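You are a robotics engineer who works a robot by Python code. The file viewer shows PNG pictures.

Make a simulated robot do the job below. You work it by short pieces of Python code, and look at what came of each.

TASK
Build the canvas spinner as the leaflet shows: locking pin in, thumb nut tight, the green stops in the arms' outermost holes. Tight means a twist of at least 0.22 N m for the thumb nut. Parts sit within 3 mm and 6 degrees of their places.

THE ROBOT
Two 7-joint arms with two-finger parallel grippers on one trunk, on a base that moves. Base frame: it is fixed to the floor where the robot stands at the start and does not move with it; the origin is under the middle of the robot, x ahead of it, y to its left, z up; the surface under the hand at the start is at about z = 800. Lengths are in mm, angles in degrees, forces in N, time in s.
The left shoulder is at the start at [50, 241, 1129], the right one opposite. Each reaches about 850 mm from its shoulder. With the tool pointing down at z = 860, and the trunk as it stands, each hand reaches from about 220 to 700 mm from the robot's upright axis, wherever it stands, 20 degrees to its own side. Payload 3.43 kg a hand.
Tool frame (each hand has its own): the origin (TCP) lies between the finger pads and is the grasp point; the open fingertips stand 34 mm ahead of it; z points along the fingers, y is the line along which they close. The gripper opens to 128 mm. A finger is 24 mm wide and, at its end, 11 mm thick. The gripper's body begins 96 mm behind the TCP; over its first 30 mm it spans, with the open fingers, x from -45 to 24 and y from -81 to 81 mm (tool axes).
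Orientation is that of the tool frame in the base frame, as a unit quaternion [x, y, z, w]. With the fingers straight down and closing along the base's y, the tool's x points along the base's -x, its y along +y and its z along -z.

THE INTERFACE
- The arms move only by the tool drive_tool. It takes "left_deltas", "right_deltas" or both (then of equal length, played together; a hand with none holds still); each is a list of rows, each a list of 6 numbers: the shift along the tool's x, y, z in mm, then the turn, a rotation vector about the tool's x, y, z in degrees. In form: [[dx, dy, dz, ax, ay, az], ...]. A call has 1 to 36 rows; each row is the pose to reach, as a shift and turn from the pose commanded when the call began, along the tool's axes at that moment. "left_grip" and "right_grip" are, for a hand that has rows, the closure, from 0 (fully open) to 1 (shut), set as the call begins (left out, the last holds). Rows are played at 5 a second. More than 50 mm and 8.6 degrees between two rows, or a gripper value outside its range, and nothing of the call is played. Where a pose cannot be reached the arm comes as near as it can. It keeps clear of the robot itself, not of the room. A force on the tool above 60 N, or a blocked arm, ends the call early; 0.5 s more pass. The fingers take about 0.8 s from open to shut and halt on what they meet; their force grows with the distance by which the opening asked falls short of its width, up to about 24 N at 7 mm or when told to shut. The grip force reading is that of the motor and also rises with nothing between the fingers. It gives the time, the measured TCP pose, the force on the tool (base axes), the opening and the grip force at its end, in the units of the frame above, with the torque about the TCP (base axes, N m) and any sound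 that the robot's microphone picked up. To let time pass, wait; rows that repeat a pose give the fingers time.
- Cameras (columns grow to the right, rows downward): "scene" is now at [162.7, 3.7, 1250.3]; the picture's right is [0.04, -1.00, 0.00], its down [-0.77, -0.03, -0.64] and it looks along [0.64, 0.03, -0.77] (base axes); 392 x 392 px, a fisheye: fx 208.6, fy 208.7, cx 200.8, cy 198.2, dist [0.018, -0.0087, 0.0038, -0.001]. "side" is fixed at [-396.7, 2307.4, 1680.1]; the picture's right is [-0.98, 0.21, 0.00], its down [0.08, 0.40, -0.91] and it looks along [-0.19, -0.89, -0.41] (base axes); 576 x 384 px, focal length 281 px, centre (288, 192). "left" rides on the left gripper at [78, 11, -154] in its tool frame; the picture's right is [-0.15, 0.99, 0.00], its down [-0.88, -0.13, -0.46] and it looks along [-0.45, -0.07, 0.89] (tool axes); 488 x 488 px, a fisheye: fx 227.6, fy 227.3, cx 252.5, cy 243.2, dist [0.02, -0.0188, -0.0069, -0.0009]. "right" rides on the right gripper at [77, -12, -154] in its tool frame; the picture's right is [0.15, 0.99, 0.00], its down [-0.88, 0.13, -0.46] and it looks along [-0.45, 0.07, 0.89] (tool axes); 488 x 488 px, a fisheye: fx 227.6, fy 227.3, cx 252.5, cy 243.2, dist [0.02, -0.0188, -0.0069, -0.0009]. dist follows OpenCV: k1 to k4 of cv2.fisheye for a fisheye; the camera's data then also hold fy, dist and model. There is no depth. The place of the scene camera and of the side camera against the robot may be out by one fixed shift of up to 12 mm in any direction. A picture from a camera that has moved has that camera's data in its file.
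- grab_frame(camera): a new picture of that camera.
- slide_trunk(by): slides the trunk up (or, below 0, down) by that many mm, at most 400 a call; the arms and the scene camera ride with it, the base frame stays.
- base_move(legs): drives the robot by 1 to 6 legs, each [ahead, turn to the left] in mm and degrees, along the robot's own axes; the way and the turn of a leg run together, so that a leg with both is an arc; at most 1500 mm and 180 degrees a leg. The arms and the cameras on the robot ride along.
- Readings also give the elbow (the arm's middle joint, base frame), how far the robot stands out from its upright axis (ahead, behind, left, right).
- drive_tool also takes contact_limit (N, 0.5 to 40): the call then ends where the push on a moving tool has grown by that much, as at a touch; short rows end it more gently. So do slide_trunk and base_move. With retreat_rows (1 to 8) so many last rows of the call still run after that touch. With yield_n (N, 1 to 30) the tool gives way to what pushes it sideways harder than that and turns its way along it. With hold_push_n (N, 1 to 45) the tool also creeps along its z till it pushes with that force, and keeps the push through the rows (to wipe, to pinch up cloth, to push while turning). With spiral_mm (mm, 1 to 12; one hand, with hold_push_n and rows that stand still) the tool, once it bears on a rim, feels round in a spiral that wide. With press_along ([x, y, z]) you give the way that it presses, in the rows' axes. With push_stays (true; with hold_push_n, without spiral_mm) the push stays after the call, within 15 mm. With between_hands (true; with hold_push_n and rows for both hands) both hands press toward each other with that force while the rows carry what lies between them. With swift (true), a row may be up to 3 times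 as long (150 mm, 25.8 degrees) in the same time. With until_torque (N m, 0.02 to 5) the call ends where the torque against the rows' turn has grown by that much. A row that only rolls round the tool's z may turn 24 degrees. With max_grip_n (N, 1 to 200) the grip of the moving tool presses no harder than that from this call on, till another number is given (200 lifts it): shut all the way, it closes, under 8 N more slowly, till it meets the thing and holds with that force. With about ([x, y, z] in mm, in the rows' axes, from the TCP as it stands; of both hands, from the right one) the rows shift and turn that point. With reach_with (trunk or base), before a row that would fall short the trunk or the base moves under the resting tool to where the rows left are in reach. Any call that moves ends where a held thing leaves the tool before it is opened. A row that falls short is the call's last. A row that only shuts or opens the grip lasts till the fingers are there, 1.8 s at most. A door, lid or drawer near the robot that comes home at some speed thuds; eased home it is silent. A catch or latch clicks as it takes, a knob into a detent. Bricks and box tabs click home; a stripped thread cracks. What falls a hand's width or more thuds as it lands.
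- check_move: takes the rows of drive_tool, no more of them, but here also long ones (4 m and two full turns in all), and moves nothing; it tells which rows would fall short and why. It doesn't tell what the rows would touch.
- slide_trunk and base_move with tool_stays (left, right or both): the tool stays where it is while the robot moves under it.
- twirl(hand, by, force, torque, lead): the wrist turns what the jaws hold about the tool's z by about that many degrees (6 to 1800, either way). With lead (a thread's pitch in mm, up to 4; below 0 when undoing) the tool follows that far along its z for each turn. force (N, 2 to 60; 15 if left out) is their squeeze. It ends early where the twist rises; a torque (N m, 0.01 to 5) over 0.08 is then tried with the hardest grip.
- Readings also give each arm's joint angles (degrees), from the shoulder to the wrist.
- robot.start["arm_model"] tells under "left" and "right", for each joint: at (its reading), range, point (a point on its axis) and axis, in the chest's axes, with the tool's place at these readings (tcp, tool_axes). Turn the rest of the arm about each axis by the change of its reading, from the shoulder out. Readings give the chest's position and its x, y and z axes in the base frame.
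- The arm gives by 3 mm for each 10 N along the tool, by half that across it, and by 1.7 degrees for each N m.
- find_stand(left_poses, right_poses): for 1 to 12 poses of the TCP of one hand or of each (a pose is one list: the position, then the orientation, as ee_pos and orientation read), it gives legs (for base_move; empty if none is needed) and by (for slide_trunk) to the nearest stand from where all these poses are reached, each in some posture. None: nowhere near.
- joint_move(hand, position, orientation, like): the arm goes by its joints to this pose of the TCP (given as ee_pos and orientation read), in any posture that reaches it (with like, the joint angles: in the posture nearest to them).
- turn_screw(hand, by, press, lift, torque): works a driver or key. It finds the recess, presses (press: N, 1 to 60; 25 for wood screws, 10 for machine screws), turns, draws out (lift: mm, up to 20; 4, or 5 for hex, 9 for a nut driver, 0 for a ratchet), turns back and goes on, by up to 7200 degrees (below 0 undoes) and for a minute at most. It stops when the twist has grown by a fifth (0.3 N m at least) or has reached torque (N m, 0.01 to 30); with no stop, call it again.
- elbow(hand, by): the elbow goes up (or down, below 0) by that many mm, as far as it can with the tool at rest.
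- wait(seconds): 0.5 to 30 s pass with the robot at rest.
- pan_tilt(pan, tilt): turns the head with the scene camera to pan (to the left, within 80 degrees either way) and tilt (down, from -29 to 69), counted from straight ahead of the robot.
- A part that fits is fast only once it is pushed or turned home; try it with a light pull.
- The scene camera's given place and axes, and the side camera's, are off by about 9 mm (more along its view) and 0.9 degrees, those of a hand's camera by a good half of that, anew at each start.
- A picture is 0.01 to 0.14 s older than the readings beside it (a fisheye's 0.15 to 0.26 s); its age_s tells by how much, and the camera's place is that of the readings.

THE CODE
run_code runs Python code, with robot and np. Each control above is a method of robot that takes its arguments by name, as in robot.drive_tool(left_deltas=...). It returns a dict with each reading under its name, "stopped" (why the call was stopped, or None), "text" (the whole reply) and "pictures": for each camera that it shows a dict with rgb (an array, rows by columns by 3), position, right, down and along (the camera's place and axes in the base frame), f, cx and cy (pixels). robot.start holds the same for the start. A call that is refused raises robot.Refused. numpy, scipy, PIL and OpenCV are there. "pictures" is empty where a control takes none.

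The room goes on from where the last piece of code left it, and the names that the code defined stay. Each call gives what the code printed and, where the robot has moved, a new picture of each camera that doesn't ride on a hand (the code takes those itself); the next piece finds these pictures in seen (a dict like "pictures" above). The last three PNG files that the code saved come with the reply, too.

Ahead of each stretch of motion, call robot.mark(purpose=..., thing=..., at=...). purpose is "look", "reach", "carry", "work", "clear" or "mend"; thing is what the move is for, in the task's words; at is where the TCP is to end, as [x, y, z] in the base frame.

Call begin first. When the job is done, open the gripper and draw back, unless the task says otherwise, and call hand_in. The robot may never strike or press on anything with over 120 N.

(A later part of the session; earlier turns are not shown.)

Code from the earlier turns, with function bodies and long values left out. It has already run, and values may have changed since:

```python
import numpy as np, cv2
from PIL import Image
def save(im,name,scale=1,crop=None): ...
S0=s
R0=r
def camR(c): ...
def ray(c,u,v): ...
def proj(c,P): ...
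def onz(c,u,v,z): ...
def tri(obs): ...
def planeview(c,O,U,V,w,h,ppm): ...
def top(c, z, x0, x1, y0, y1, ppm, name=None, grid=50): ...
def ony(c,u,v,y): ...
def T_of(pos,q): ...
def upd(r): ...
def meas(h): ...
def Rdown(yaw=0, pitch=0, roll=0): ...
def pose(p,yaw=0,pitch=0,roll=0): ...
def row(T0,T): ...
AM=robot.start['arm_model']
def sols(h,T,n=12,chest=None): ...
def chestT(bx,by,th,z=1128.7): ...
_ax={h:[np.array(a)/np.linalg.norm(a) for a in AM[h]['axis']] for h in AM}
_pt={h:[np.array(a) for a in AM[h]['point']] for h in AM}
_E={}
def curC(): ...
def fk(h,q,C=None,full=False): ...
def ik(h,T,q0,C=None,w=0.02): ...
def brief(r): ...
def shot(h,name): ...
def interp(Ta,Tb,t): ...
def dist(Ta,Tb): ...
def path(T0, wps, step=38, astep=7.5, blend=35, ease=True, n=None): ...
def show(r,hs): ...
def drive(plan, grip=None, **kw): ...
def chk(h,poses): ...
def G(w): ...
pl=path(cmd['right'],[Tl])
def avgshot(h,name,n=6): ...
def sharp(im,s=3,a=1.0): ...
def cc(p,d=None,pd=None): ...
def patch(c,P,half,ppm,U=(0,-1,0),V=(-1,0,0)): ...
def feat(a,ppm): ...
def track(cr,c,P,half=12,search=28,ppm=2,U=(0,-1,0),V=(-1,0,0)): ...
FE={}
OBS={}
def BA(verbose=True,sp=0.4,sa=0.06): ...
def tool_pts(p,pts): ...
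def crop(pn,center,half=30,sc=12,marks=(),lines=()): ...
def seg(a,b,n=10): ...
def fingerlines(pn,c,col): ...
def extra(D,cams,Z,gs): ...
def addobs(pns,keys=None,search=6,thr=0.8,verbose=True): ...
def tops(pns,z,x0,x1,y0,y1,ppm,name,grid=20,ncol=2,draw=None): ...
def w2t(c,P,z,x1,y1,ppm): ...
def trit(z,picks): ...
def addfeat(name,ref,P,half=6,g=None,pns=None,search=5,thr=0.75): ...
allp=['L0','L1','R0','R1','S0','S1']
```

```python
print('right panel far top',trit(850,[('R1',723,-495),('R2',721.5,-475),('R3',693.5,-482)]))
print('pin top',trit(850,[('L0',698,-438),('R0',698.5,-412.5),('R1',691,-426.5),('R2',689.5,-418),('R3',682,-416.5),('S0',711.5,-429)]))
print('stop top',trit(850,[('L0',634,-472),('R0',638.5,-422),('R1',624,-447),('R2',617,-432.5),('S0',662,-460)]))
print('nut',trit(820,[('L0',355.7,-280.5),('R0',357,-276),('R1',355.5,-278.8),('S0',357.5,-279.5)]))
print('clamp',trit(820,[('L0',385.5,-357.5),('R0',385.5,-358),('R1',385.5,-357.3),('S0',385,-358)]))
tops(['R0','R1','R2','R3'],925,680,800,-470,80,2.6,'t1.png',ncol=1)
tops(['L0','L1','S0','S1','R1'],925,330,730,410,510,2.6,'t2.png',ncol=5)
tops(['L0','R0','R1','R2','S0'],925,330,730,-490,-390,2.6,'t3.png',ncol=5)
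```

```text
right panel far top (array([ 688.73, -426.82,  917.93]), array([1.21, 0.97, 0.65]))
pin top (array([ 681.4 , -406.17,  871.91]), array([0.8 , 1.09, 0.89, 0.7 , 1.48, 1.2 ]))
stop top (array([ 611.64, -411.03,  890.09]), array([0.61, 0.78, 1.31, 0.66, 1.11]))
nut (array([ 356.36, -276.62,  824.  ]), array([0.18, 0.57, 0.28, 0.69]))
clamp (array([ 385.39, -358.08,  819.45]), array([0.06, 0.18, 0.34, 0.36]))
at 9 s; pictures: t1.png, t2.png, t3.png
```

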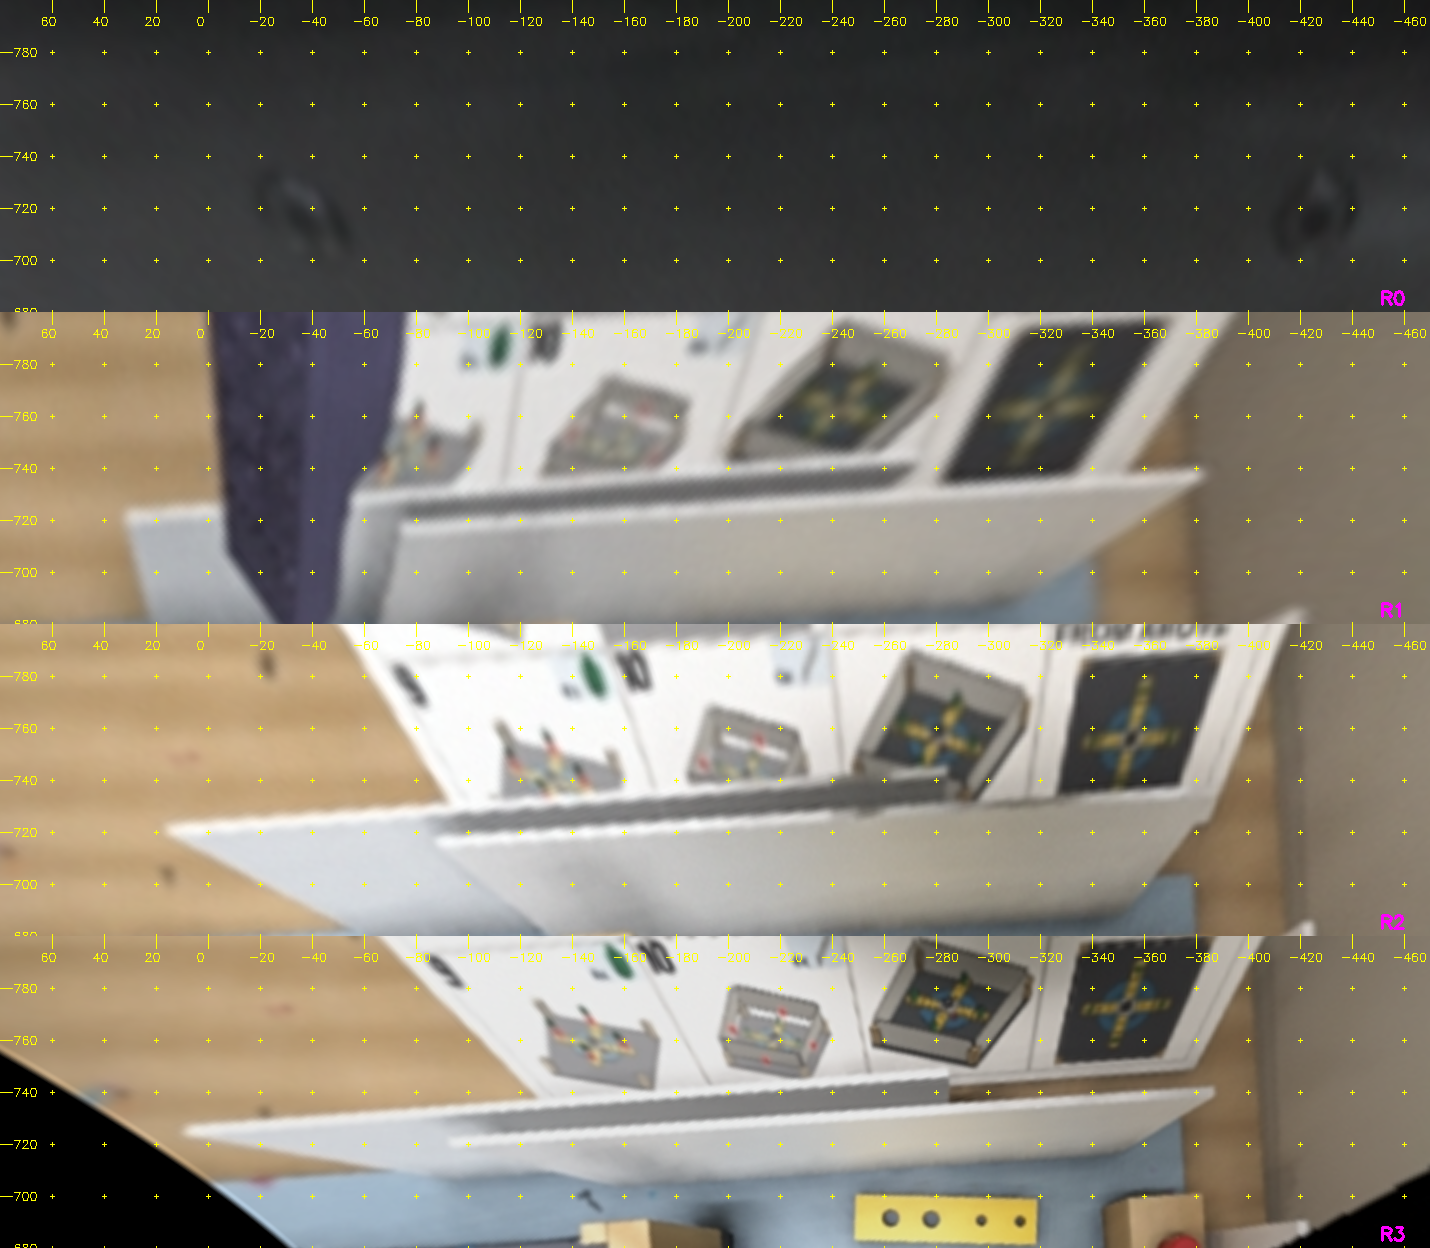

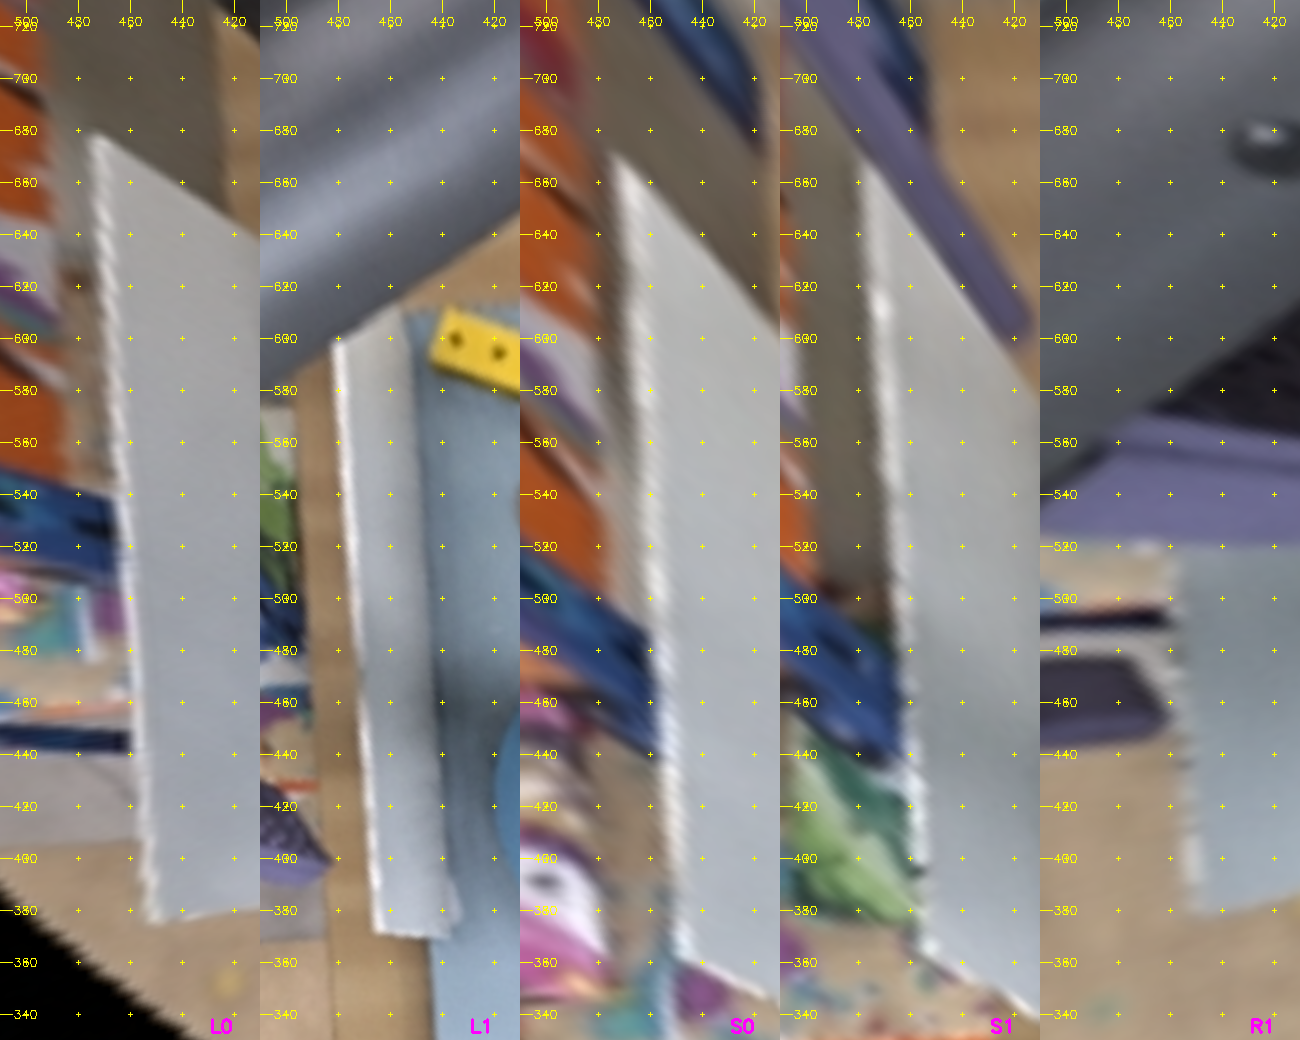

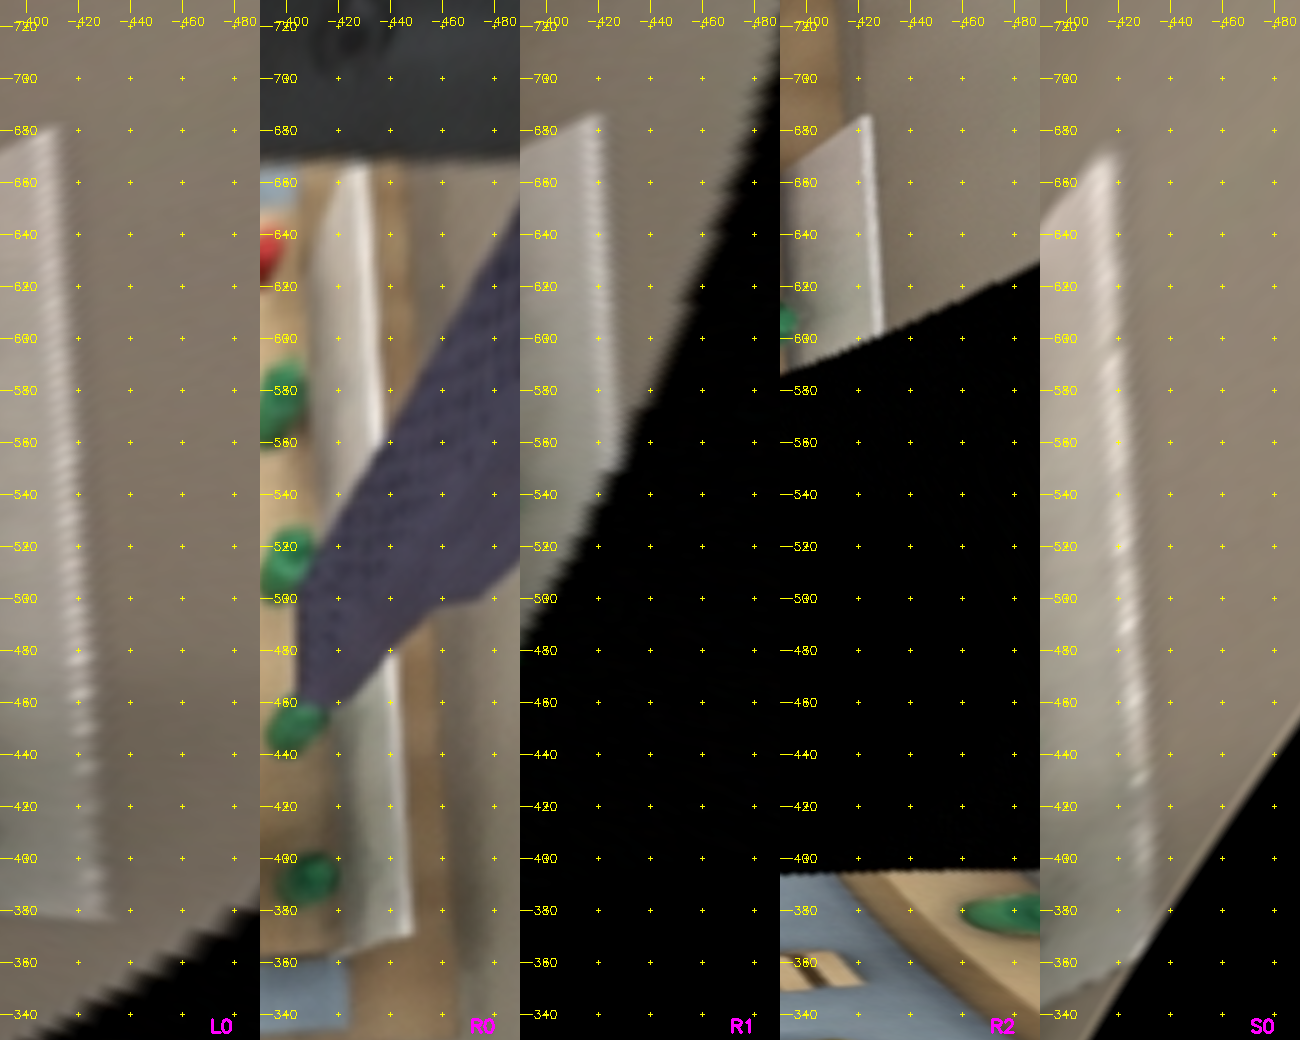

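```python
print('back2 left',trit(925,[('R1',723,31),('R2',721,16),('R3',725,9)]))
print('back2 right',trit(925,[('R1',742,-272),('R2',743,-284),('R3',747,-284.5)]))
print('back1 left',trit(925,[('R1',716,-74),('R2',716.5,-88),('R3',720.5,-93)]))
print('back1 right',trit(925,[('R1',737.5,-383),('R3',740.5,-387)]))
print('left near',trit(925,[('L0',375,451),('L1',371,464.5),('S0',362,448),('S1',364,454)]))
print('left far',trit(925,[('L0',678,473),('S0',671,472)]))
print('right near',trit(925,[('L0',376,-428),('R0',370,-446)]))
print('right far',trit(925,[('L0',681,-408),('R1',686,-418),('R2',686,-423.5),('S0',673,-415)]))
tops(['R0','R1','R2','R3'],897,660,730,-180,-100,4.5,'t1.png',ncol=4,grid=10)
tops(['L0','L1','R0','R1'],897,300,380,-200,-120,4.5,'t2.png',ncol=4,grid=10)
tops(['L0','L1','R1','S1'],897,280,360,130,210,4.5,'t3.png',ncol=4,grid=10)
```

```text
back2 left (array([729.91,  32.68, 911.33]), array([1.04, 0.22, 0.84]))
back2 right (array([ 755.54, -285.17,  905.67]), array([1.  , 1.36, 0.39]))
back1 left (array([725.15, -76.27, 909.6 ]), array([0.34, 0.76, 0.47]))
back1 right (array([ 745.37, -394.68,  912.48]), array([0.04, 0.04]))
left near (array([372.14, 469.85, 908.86]), array([0.25, 0.84, 0.36, 0.7 ]))
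left far (array([686.03, 485.31, 915.35]), array([0.07, 0.07]))
right near (array([ 372.75, -451.83,  910.84]), array([0.89, 0.89]))
right far (array([ 692.92, -432.16,  911.39]), array([0.86, 0.19, 0.81, 0.78]))
at 9 s; pictures: t1.png, t2.png, t3.png
```

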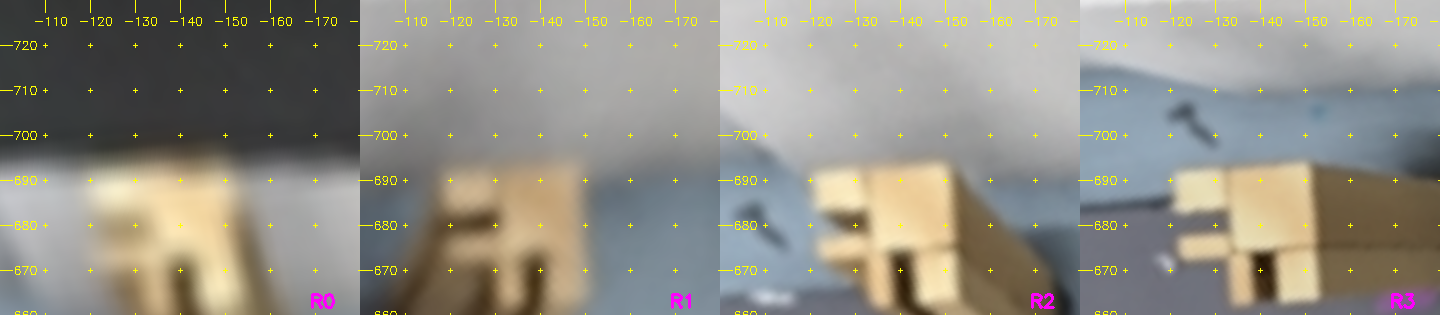

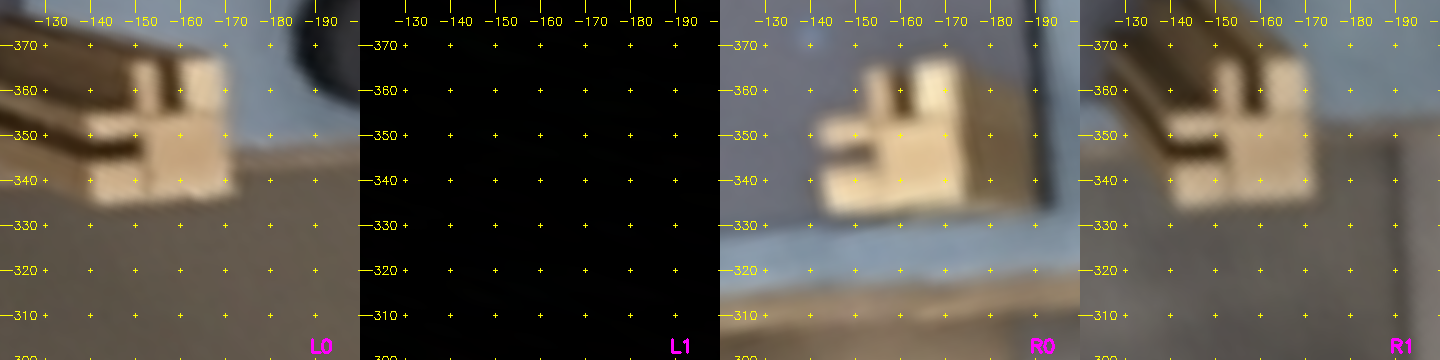

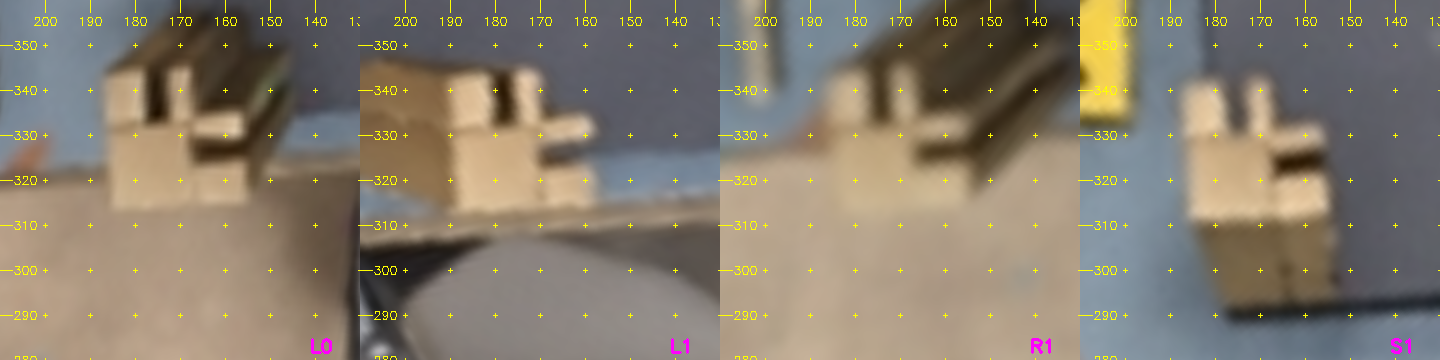

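```python
tops(['L0','R0','R1','S0'],0,-300,500,-720,-420,1.1,'t1.png',ncol=4,grid=50)
tops(['R0','R2','R3','S0'],808,300,950,-600,-400,1.6,'t2.png',ncol=4,grid=50)
save(R0,'r.png',8,(190,0,260,140))
```

```text
at 9 s; pictures: t1.png, t2.png, r.png
```

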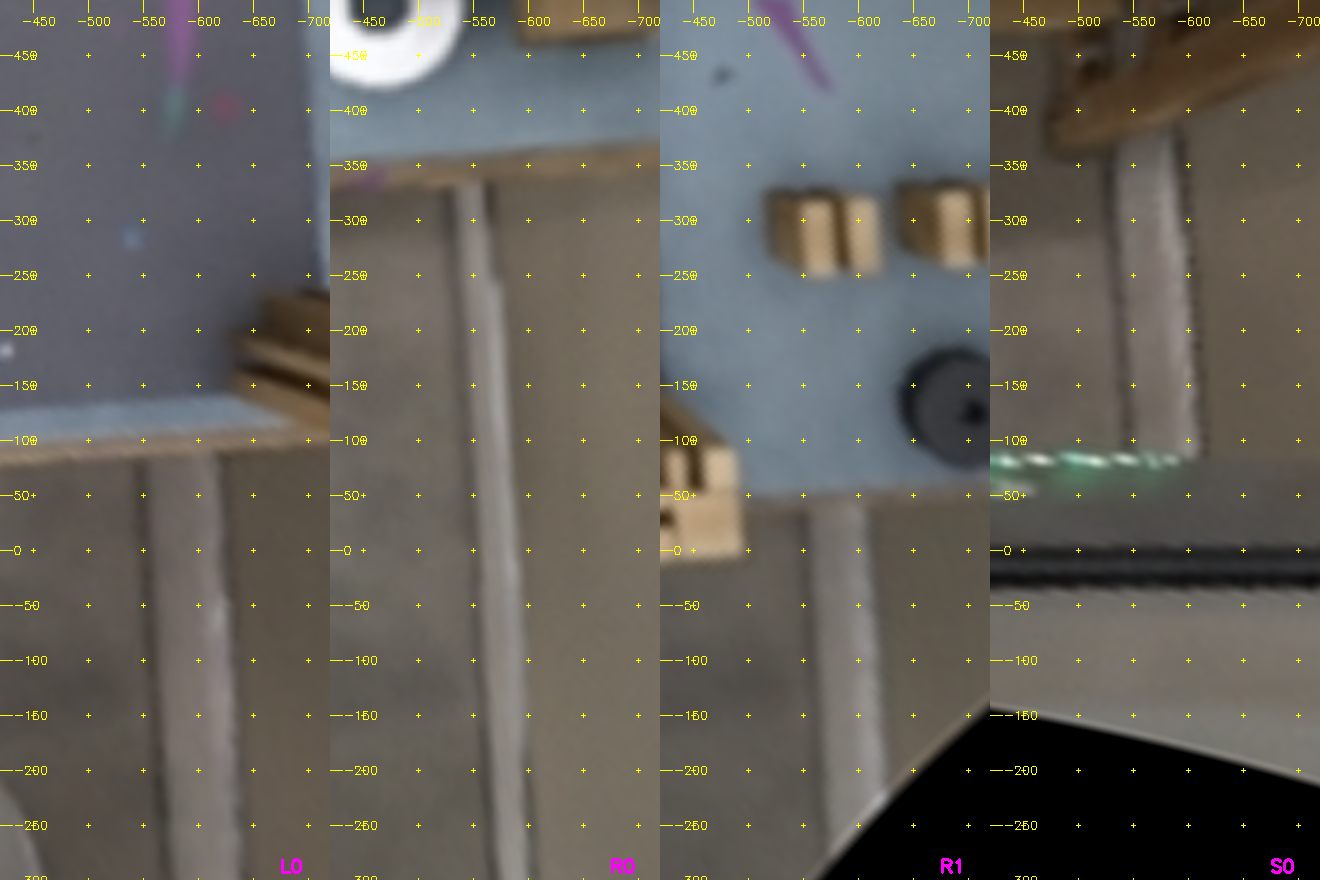

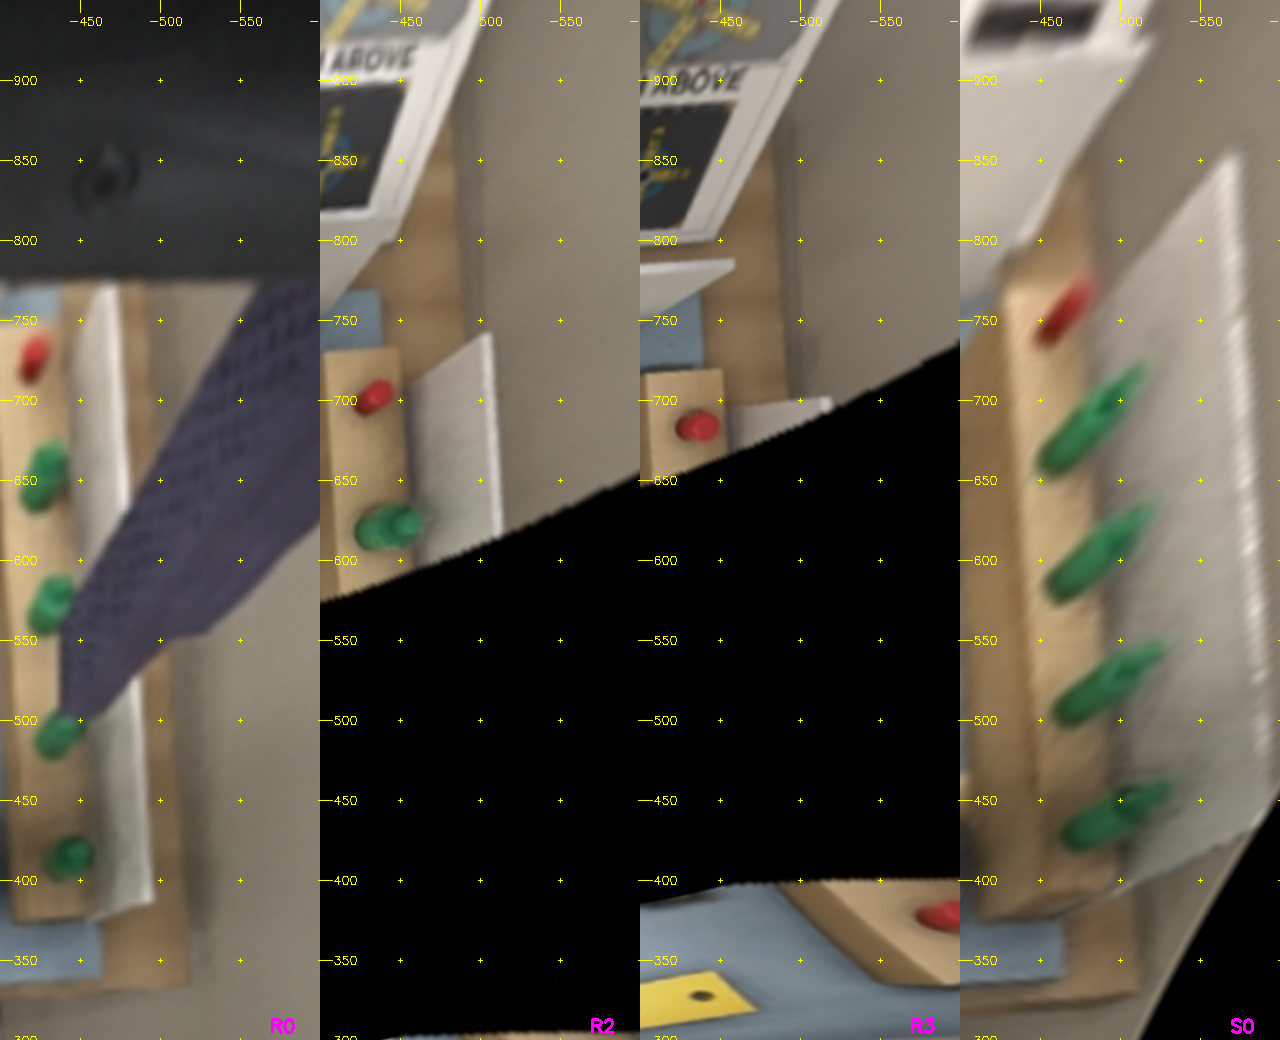

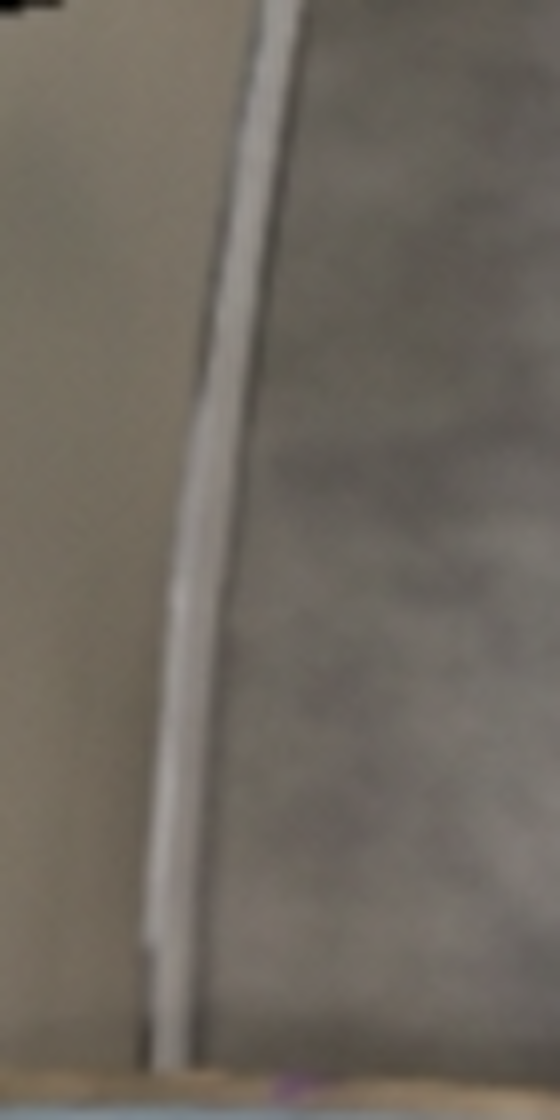

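```python
tops(['L0','L1','R1','S1'],815,290,510,170,300,3.2,'t1.png',ncol=4,grid=10)
c=cc('S0')
def onx(c,u,v,x):
    d=ray(c,u,v); return c['position']+d*(x-c['position'][0])/d[0]
for uv in [(386,190),(645,175),(390,148),(642,120),(378,228),(676,215),(402,120),(402,75),(485,60),(460,135),(580,115)]:
    print(uv,onx(c,uv[0]/3,uv[1]/3,501.6-24)-[501.6,80.4,1070.6])
save(S0,'s.png',8,(110,0,240,150))
```

```text
(386, 190) [-24.    63.61 116.66]
(645, 175) [-24.   -66.65 115.76]
(390, 148) [-24.    57.76 138.97]
(642, 120) [-24.   -65.11 143.96]
(378, 228) [-24.    71.91  96.12]
(676, 215) [-24.   -82.15  95.02]
(402, 120) [-24.    49.42 152.71]
(402, 75) [-24.    46.38 176.05]
(485, 60) [-24.     5.95 177.74]
(460, 135) [-24.    21.4  140.81]
(580, 115) [-24.   -36.46 146.73]
at 9 s; pictures: t1.png, s.png
```

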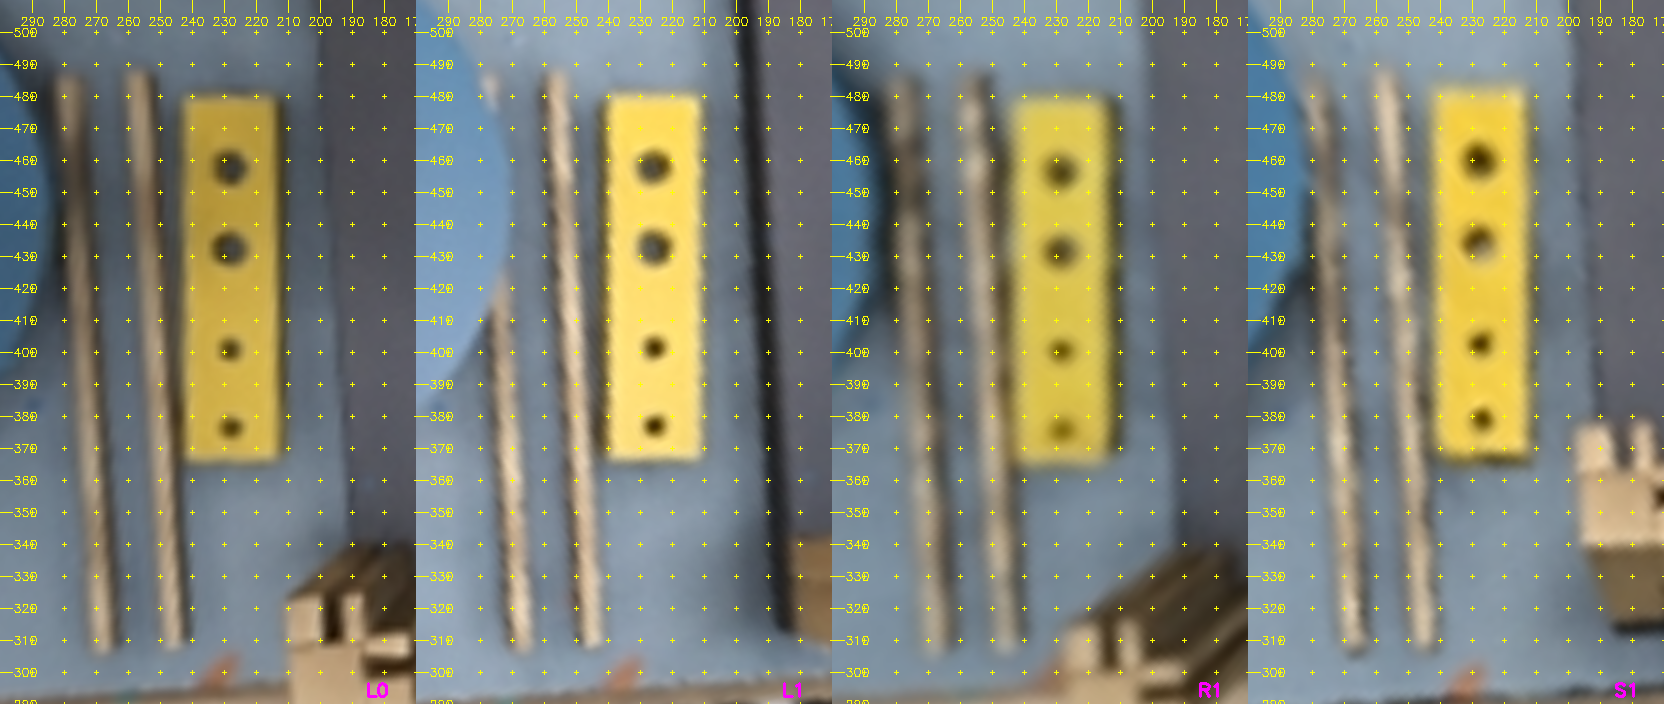

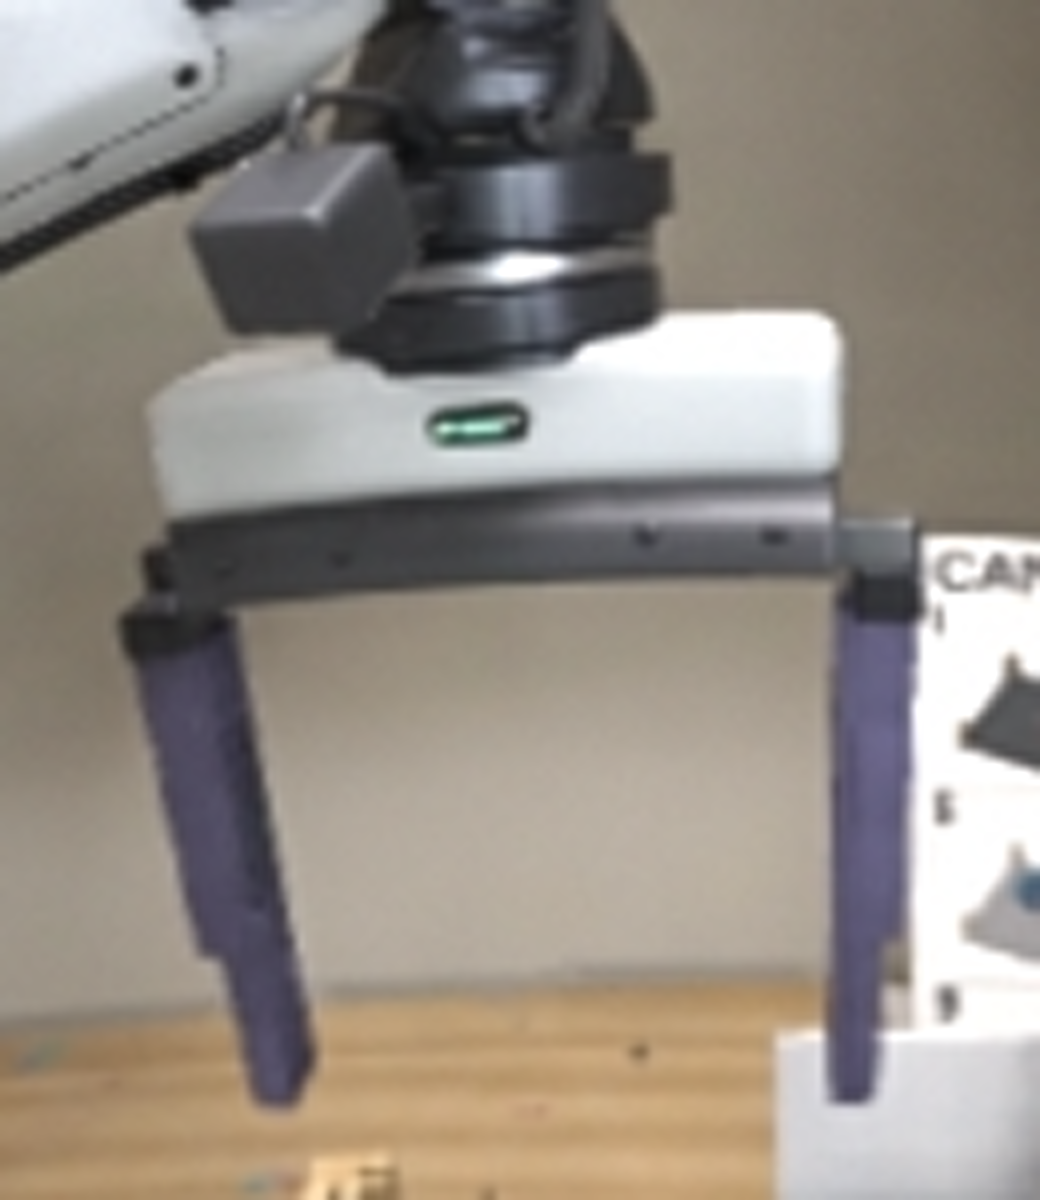

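```python
def wallgap(P): return (P[...,1]-(-575+0.061*P[...,0]))
def jac(h,q,C):
    T=C.copy();J=np.zeros((6,7));ax=[];pts=[]
    for i in range(7):
        a=_ax[h][i];p=_pt[h][i]
        pts.append(T[:3,:3]@p+T[:3,3]);ax.append(T[:3,:3]@a)
        Rm=cv2.Rodrigues(a*np.radians(q[i]-AM[h]['at'][i]))[0]
        Ti=np.eye(4);Ti[:3,:3]=Rm;Ti[:3,3]=p-Rm@p;T=T@Ti
    T=T@_E[h];ax=np.array(ax);pts=np.array(pts)
    J[:3]=np.cross(ax,T[:3,3]-pts).T;J[3:]=ax.T*300
    return T,J,pts
def follow(h,q,poses,C=None):
    C=curC() if C is None else C;q=np.array(q,float);rg=np.array(AM[h]['range']);out=[]
    for Tt in poses:
        for it in range(12):
            T,J,pts=jac(h,q,C)
            e=np.r_[Tt[:3,3]-T[:3,3],300*cv2.Rodrigues(Tt[:3,:3]@T[:3,:3].T)[0].ravel()]
            if np.linalg.norm(e)<0.3: break
            free=np.ones(7,bool)
            for _ in range(3):
                Jf=J*free;dq=np.degrees(Jf.T@np.linalg.solve(Jf@Jf.T+100*np.eye(6),e));dq*=min(1,8/np.abs(dq).max())
                bad=((q+dq<rg[:,0]+2)&(dq<0))|((q+dq>rg[:,1]-2)&(dq>0))
                if not bad.any(): break
                free&=~bad
            q=np.clip(q+dq,rg[:,0]+1,rg[:,1]-1)
        out.append((q.copy(),pts[3].copy(),np.linalg.norm(e)))
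    return out
o=follow('right',[95.3,101.3,-68.2,105.4,-102.6,89.0,-146.8],pl);print(o[-1])
# analytic family over the elbow swivel
def family(h,T,C,n=36):
    rg=np.array(AM[h]['range']);q,e=ik(h,T,np.array([90,45,-85,80,-85,85,-60.]),C);res=[]
    if e>1: return []
    for sgn in(1,-1):
        qq=q.copy();prev=None
        for k in range(40):
            Tt,J,pts=jac(h,qq,C);nv=np.linalg.svd(J)[2][-1]
            if prev is None: nv=nv*sgn
            elif nv@prev<0: nv=-nv
            prev=nv
            mg=np.min(np.minimum(qq-rg[:,0],rg[:,1]-qq)[:6])
            if mg<0: break
            res.append((mg,qq.copy(),pts[3].copy()))
            qq=qq+6*nv
            for _ in range(2):
                Tt,J,pts=jac(h,qq,C);e=np.r_[T[:3,3]-Tt[:3,3],300*cv2.Rodrigues(T[:3,:3]@Tt[:3,:3].T)[0].ravel()]
                qq=qq+np.degrees(np.linalg.pinv(J)@e)
    return res
RT={'pin':pose([682,-407,888],-86.5),'stop1':pose([612,-412,892],-86.5),'stop4':pose([402,-425,892],-86.5),'A':pose([702,-297,845],-92),'B':pose([520,-326,845],-113),'clamp':pose([385,-358,845],0),'nut':pose([356,-277,845],0),
 'rpanel':pose([532,-442,910],3.5),'rpanelup':pose([532,-442,1030],3.5),'back1':pose([740,-305,910],-86.5),'ctr':pose([503,18,915],-40),'Aleft':pose([499,89,900],-86.5),'nearslot':pose([336,8,930],-86.5),'nearup':pose([336,8,1010],-86.5),'stopL':pose([497,124,920],-86.5),'stopF':pose([609,25,920],-86.5)}
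for st in [(62,34,35),(90,45,20),(100,48,10),(110,48,3)]:
    C=chestT(*st);print(st,'Rsh',(C@[50,-241,0,1])[:2],'Lsh',(C@[50,241,0,1])[:2])
    for k,T in RT.items():
        F=family('right',T,C)
        if not F: print('   ',k,'unreachable');continue
        Gd=[f for f in F if f[0]>4]
        if not Gd: print('   ',k,'limits');continue
        b=max(Gd,key=lambda f:wallgap(f[2]));w=min(Gd,key=lambda f:wallgap(f[2]))
        print('   %-9s best gap %.0f worst %.0f'%(k,wallgap(b[2]),wallgap(w[2])),b[1].round(),b[2].round())
```

```text
(array([  89.54,   89.58,  -75.7 ,   80.26, -102.56,   78.58, -157.87]), array([ 438.58, -374.27, 1132.17]), np.float64(0.2885801309319216))
(62, 34, 35) Rsh [ 241.19 -134.74] Lsh [-35.27 260.09]
   pin       best gap 350 worst 140 [ -54.  142.  -66.   72.   42.   61. -149.] [ 518. -194. 1258.]
   stop1     best gap 328 worst 119 [ -36.  143.  -69.   89.   30.   49. -151.] [ 476. -218. 1314.]
    stop4 unreachable
   A         best gap 345 worst 160 [ -45.  142.  -42.   81.   12.   44. -115.] [ 503. -199. 1284.]
   B         best gap 289 worst 114 [-15. 143. -64. 120.  -4.  21. -98.] [ 413. -261. 1354.]
    clamp unreachable
    nut unreachable
    rpanel unreachable
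    rpanelup unreachable
   back1     best gap 202 worst 180 [  24.   72.    5.   68. -118.  110.  -82.] [ 457. -345. 1052.]
   ctr       best gap 280 worst 261 [ 138.   56. -141.  128.  -75.   69.  -48.] [ 494. -265. 1253.]
   Aleft     best gap 380 worst 333 [ 134.   36. -143.  120.  -66.   56.    1.] [ 501. -165. 1297.]
    nearslot unreachable
    nearup unreachable
   stopL     best gap 413 worst 369 [ 135.   29. -141.  114.  -59.   56.   -1.] [ 490. -132. 1314.]
   stopF     best gap 300 worst 280 [ 131.   54. -139.  105.  -70.   71.  -20.] [ 508. -244. 1245.]
(90, 45, 20) Rsh [ 219.41 -164.36] Lsh [ 54.56 288.57]
   pin       best gap 150 worst 123 [  32.   66.   -4.   70. -121.  110.  -91.] [ 396. -401. 1032.]
   stop1     best gap 245 worst 96 [ -30.  143.  -40.   89.   -6.   45. -121.] [ 413. -305. 1327.]
   stop4     best gap 173 worst 116 [ 27. 143. -75. 125. -59.  43. -98.] [ 192. -390. 1340.]
   A         best gap 191 worst 149 [  36.   55.  -11.   77. -126.  109.  -73.] [ 421. -358.  993.]
   B         best gap 232 worst 87 [-20. 142. -38. 119. -35.  25. -65.] [ 378. -320. 1346.]
   clamp     best gap 202 worst 114 [   3.  143.  -69.  137.  -63.   17. -171.] [ 285. -356. 1364.]
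    nut unreachable
    rpanel unreachable
    rpanelup unreachable
   back1     best gap 199 worst 173 [  59.   57.  -29.   64. -122.  110.  -82.] [ 458. -348. 1051.]
   ctr       best gap 326 worst 261 [ 138.   28. -142.  120.  -59.   52.  -58.] [ 453. -221. 1326.]
   Aleft     best gap 415 worst 332 [ 135.   11. -142.  111.  -49.   46.  -12.] [ 450. -132. 1334.]
    nearslot unreachable
    nearup limits
   stopL     best gap 452 worst 368 [ 138.    4. -142.  105.  -38.   47.  -18.] [ 429.  -97. 1348.]
   stopF     best gap 341 worst 283 [ 130.   26. -143.   97.  -53.   59.  -30.] [ 477. -205. 1298.]
(100, 48, 10) Rsh [ 191.09 -180.66] Lsh [107.39 294.02]
   pin       best gap 159 worst 126 [  54.   53.  -22.   63. -128.  111.  -93.] [ 397. -391. 1030.]
   stop1     best gap 114 worst 91 [  34.   66.  -12.   84. -114.  111.  -84.] [ 329. -441. 1030.]
   stop4     best gap 177 worst 89 [   5.  142.  -54.  124.  -47.   36. -101.] [ 217. -384. 1362.]
   A         best gap 212 worst 158 [  50.   40.  -20.   69. -136.  111.  -77.] [ 419. -338.  988.]
   B         best gap 108 worst 77 [   1.   64.    8.  115. -111.  108.  -37.] [ 261. -451.  993.]
   clamp     best gap 190 worst 85 [  -9.  143.  -47.  136.  -61.   19. -165.] [ 277. -368. 1361.]
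    nut unreachable
   rpanel    best gap 194 worst 72 [ -20.  142.  -34.   98.  -25.   45. -202.] [ 322. -361. 1345.]
    rpanelup unreachable
   back1     best gap 221 worst 188 [  68.   40.  -33.   53. -131.  111.  -86.] [ 455. -326. 1053.]
   ctr       best gap 362 worst 263 [ 139.   10. -143.  113.  -45.   46.  -71.] [ 409. -188. 1349.]
   Aleft     best gap 441 worst 333 [ 137.   -4. -142.  103.  -34.   44.  -26.] [ 405. -109. 1342.]
    nearslot limits
   nearup    best gap 322 worst 277 [ 91.  21. -62. 136. -68. 109.  36.] [ 499. -222. 1141.]
   stopL     best gap 476 worst 368 [ 140.  -11. -142.   97.  -23.   46.  -31.] [ 383.  -76. 1349.]
   stopF     best gap 369 worst 293 [ 128.   10. -143.   88.  -42.   57.  -39.] [ 446. -179. 1306.]
(110, 48, 3) Rsh [ 172.54 -190.05] Lsh [147.32 291.29]
   pin       best gap 167 worst 132 [  62.   43.  -28.   58. -132.  110.  -95.] [ 396. -384. 1034.]
   stop1     best gap 115 worst 90 [  50.   58.  -28.   80. -116.  111.  -84.] [ 329. -440. 1031.]
   stop4     best gap 176 worst 74 [  -6.  143.  -40.  123.  -43.   35. -101.] [ 221. -386. 1365.]
   A         best gap 225 worst 167 [  56.   30.  -24.   63. -141.  110.  -80.] [ 416. -324.  991.]
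   B         best gap 104 worst 73 [  22.   61.  -14.  112. -112.  109.  -37.] [ 263. -455.  993.]
   clamp     best gap 177 worst 70 [ -16.  143.  -33.  134.  -63.   22. -160.] [ 264. -382. 1355.]
    nut unreachable
   rpanel    best gap 81 worst 66 [  26.   71.   -8.   96. -106.  111. -172.] [ 251. -479. 1045.]
   rpanelup  best gap 76 worst 71 [ 154.   76. -141.   90.  -77.  101. -171.] [ 241. -484. 1202.]
   back1     best gap 246 worst 204 [  71.   26.  -27.   45. -144.  111.  -92.] [ 453. -302. 1056.]
   ctr       best gap 382 worst 266 [ 139.    1. -142.  108.  -36.   44.  -79.] [ 385. -170. 1354.]
   Aleft     best gap 464 worst 334 [ 139.  -15. -142.   98.  -21.   43.  -37.] [ 373.  -89. 1343.]
   nearslot  best gap 429 worst 286 [ 166.   -8. -132.  137.  -12.   28.  -31.] [ 258. -130. 1421.]
   nearup    best gap 335 worst 273 [ 165.   10. -123.  133.  -24.   50.  -19.] [ 264. -224. 1424.]
   stopL     best gap 480 worst 369 [ 140.  -18. -139.   92.  -19.   48.  -36.] [ 365.  -72. 1342.]
   stopF     best gap 380 worst 300 [ 126.    1. -141.   82.  -37.   58.  -43.] [ 430. -169. 1300.]
at 9 s; pictures: none, as the robot has not moved
```

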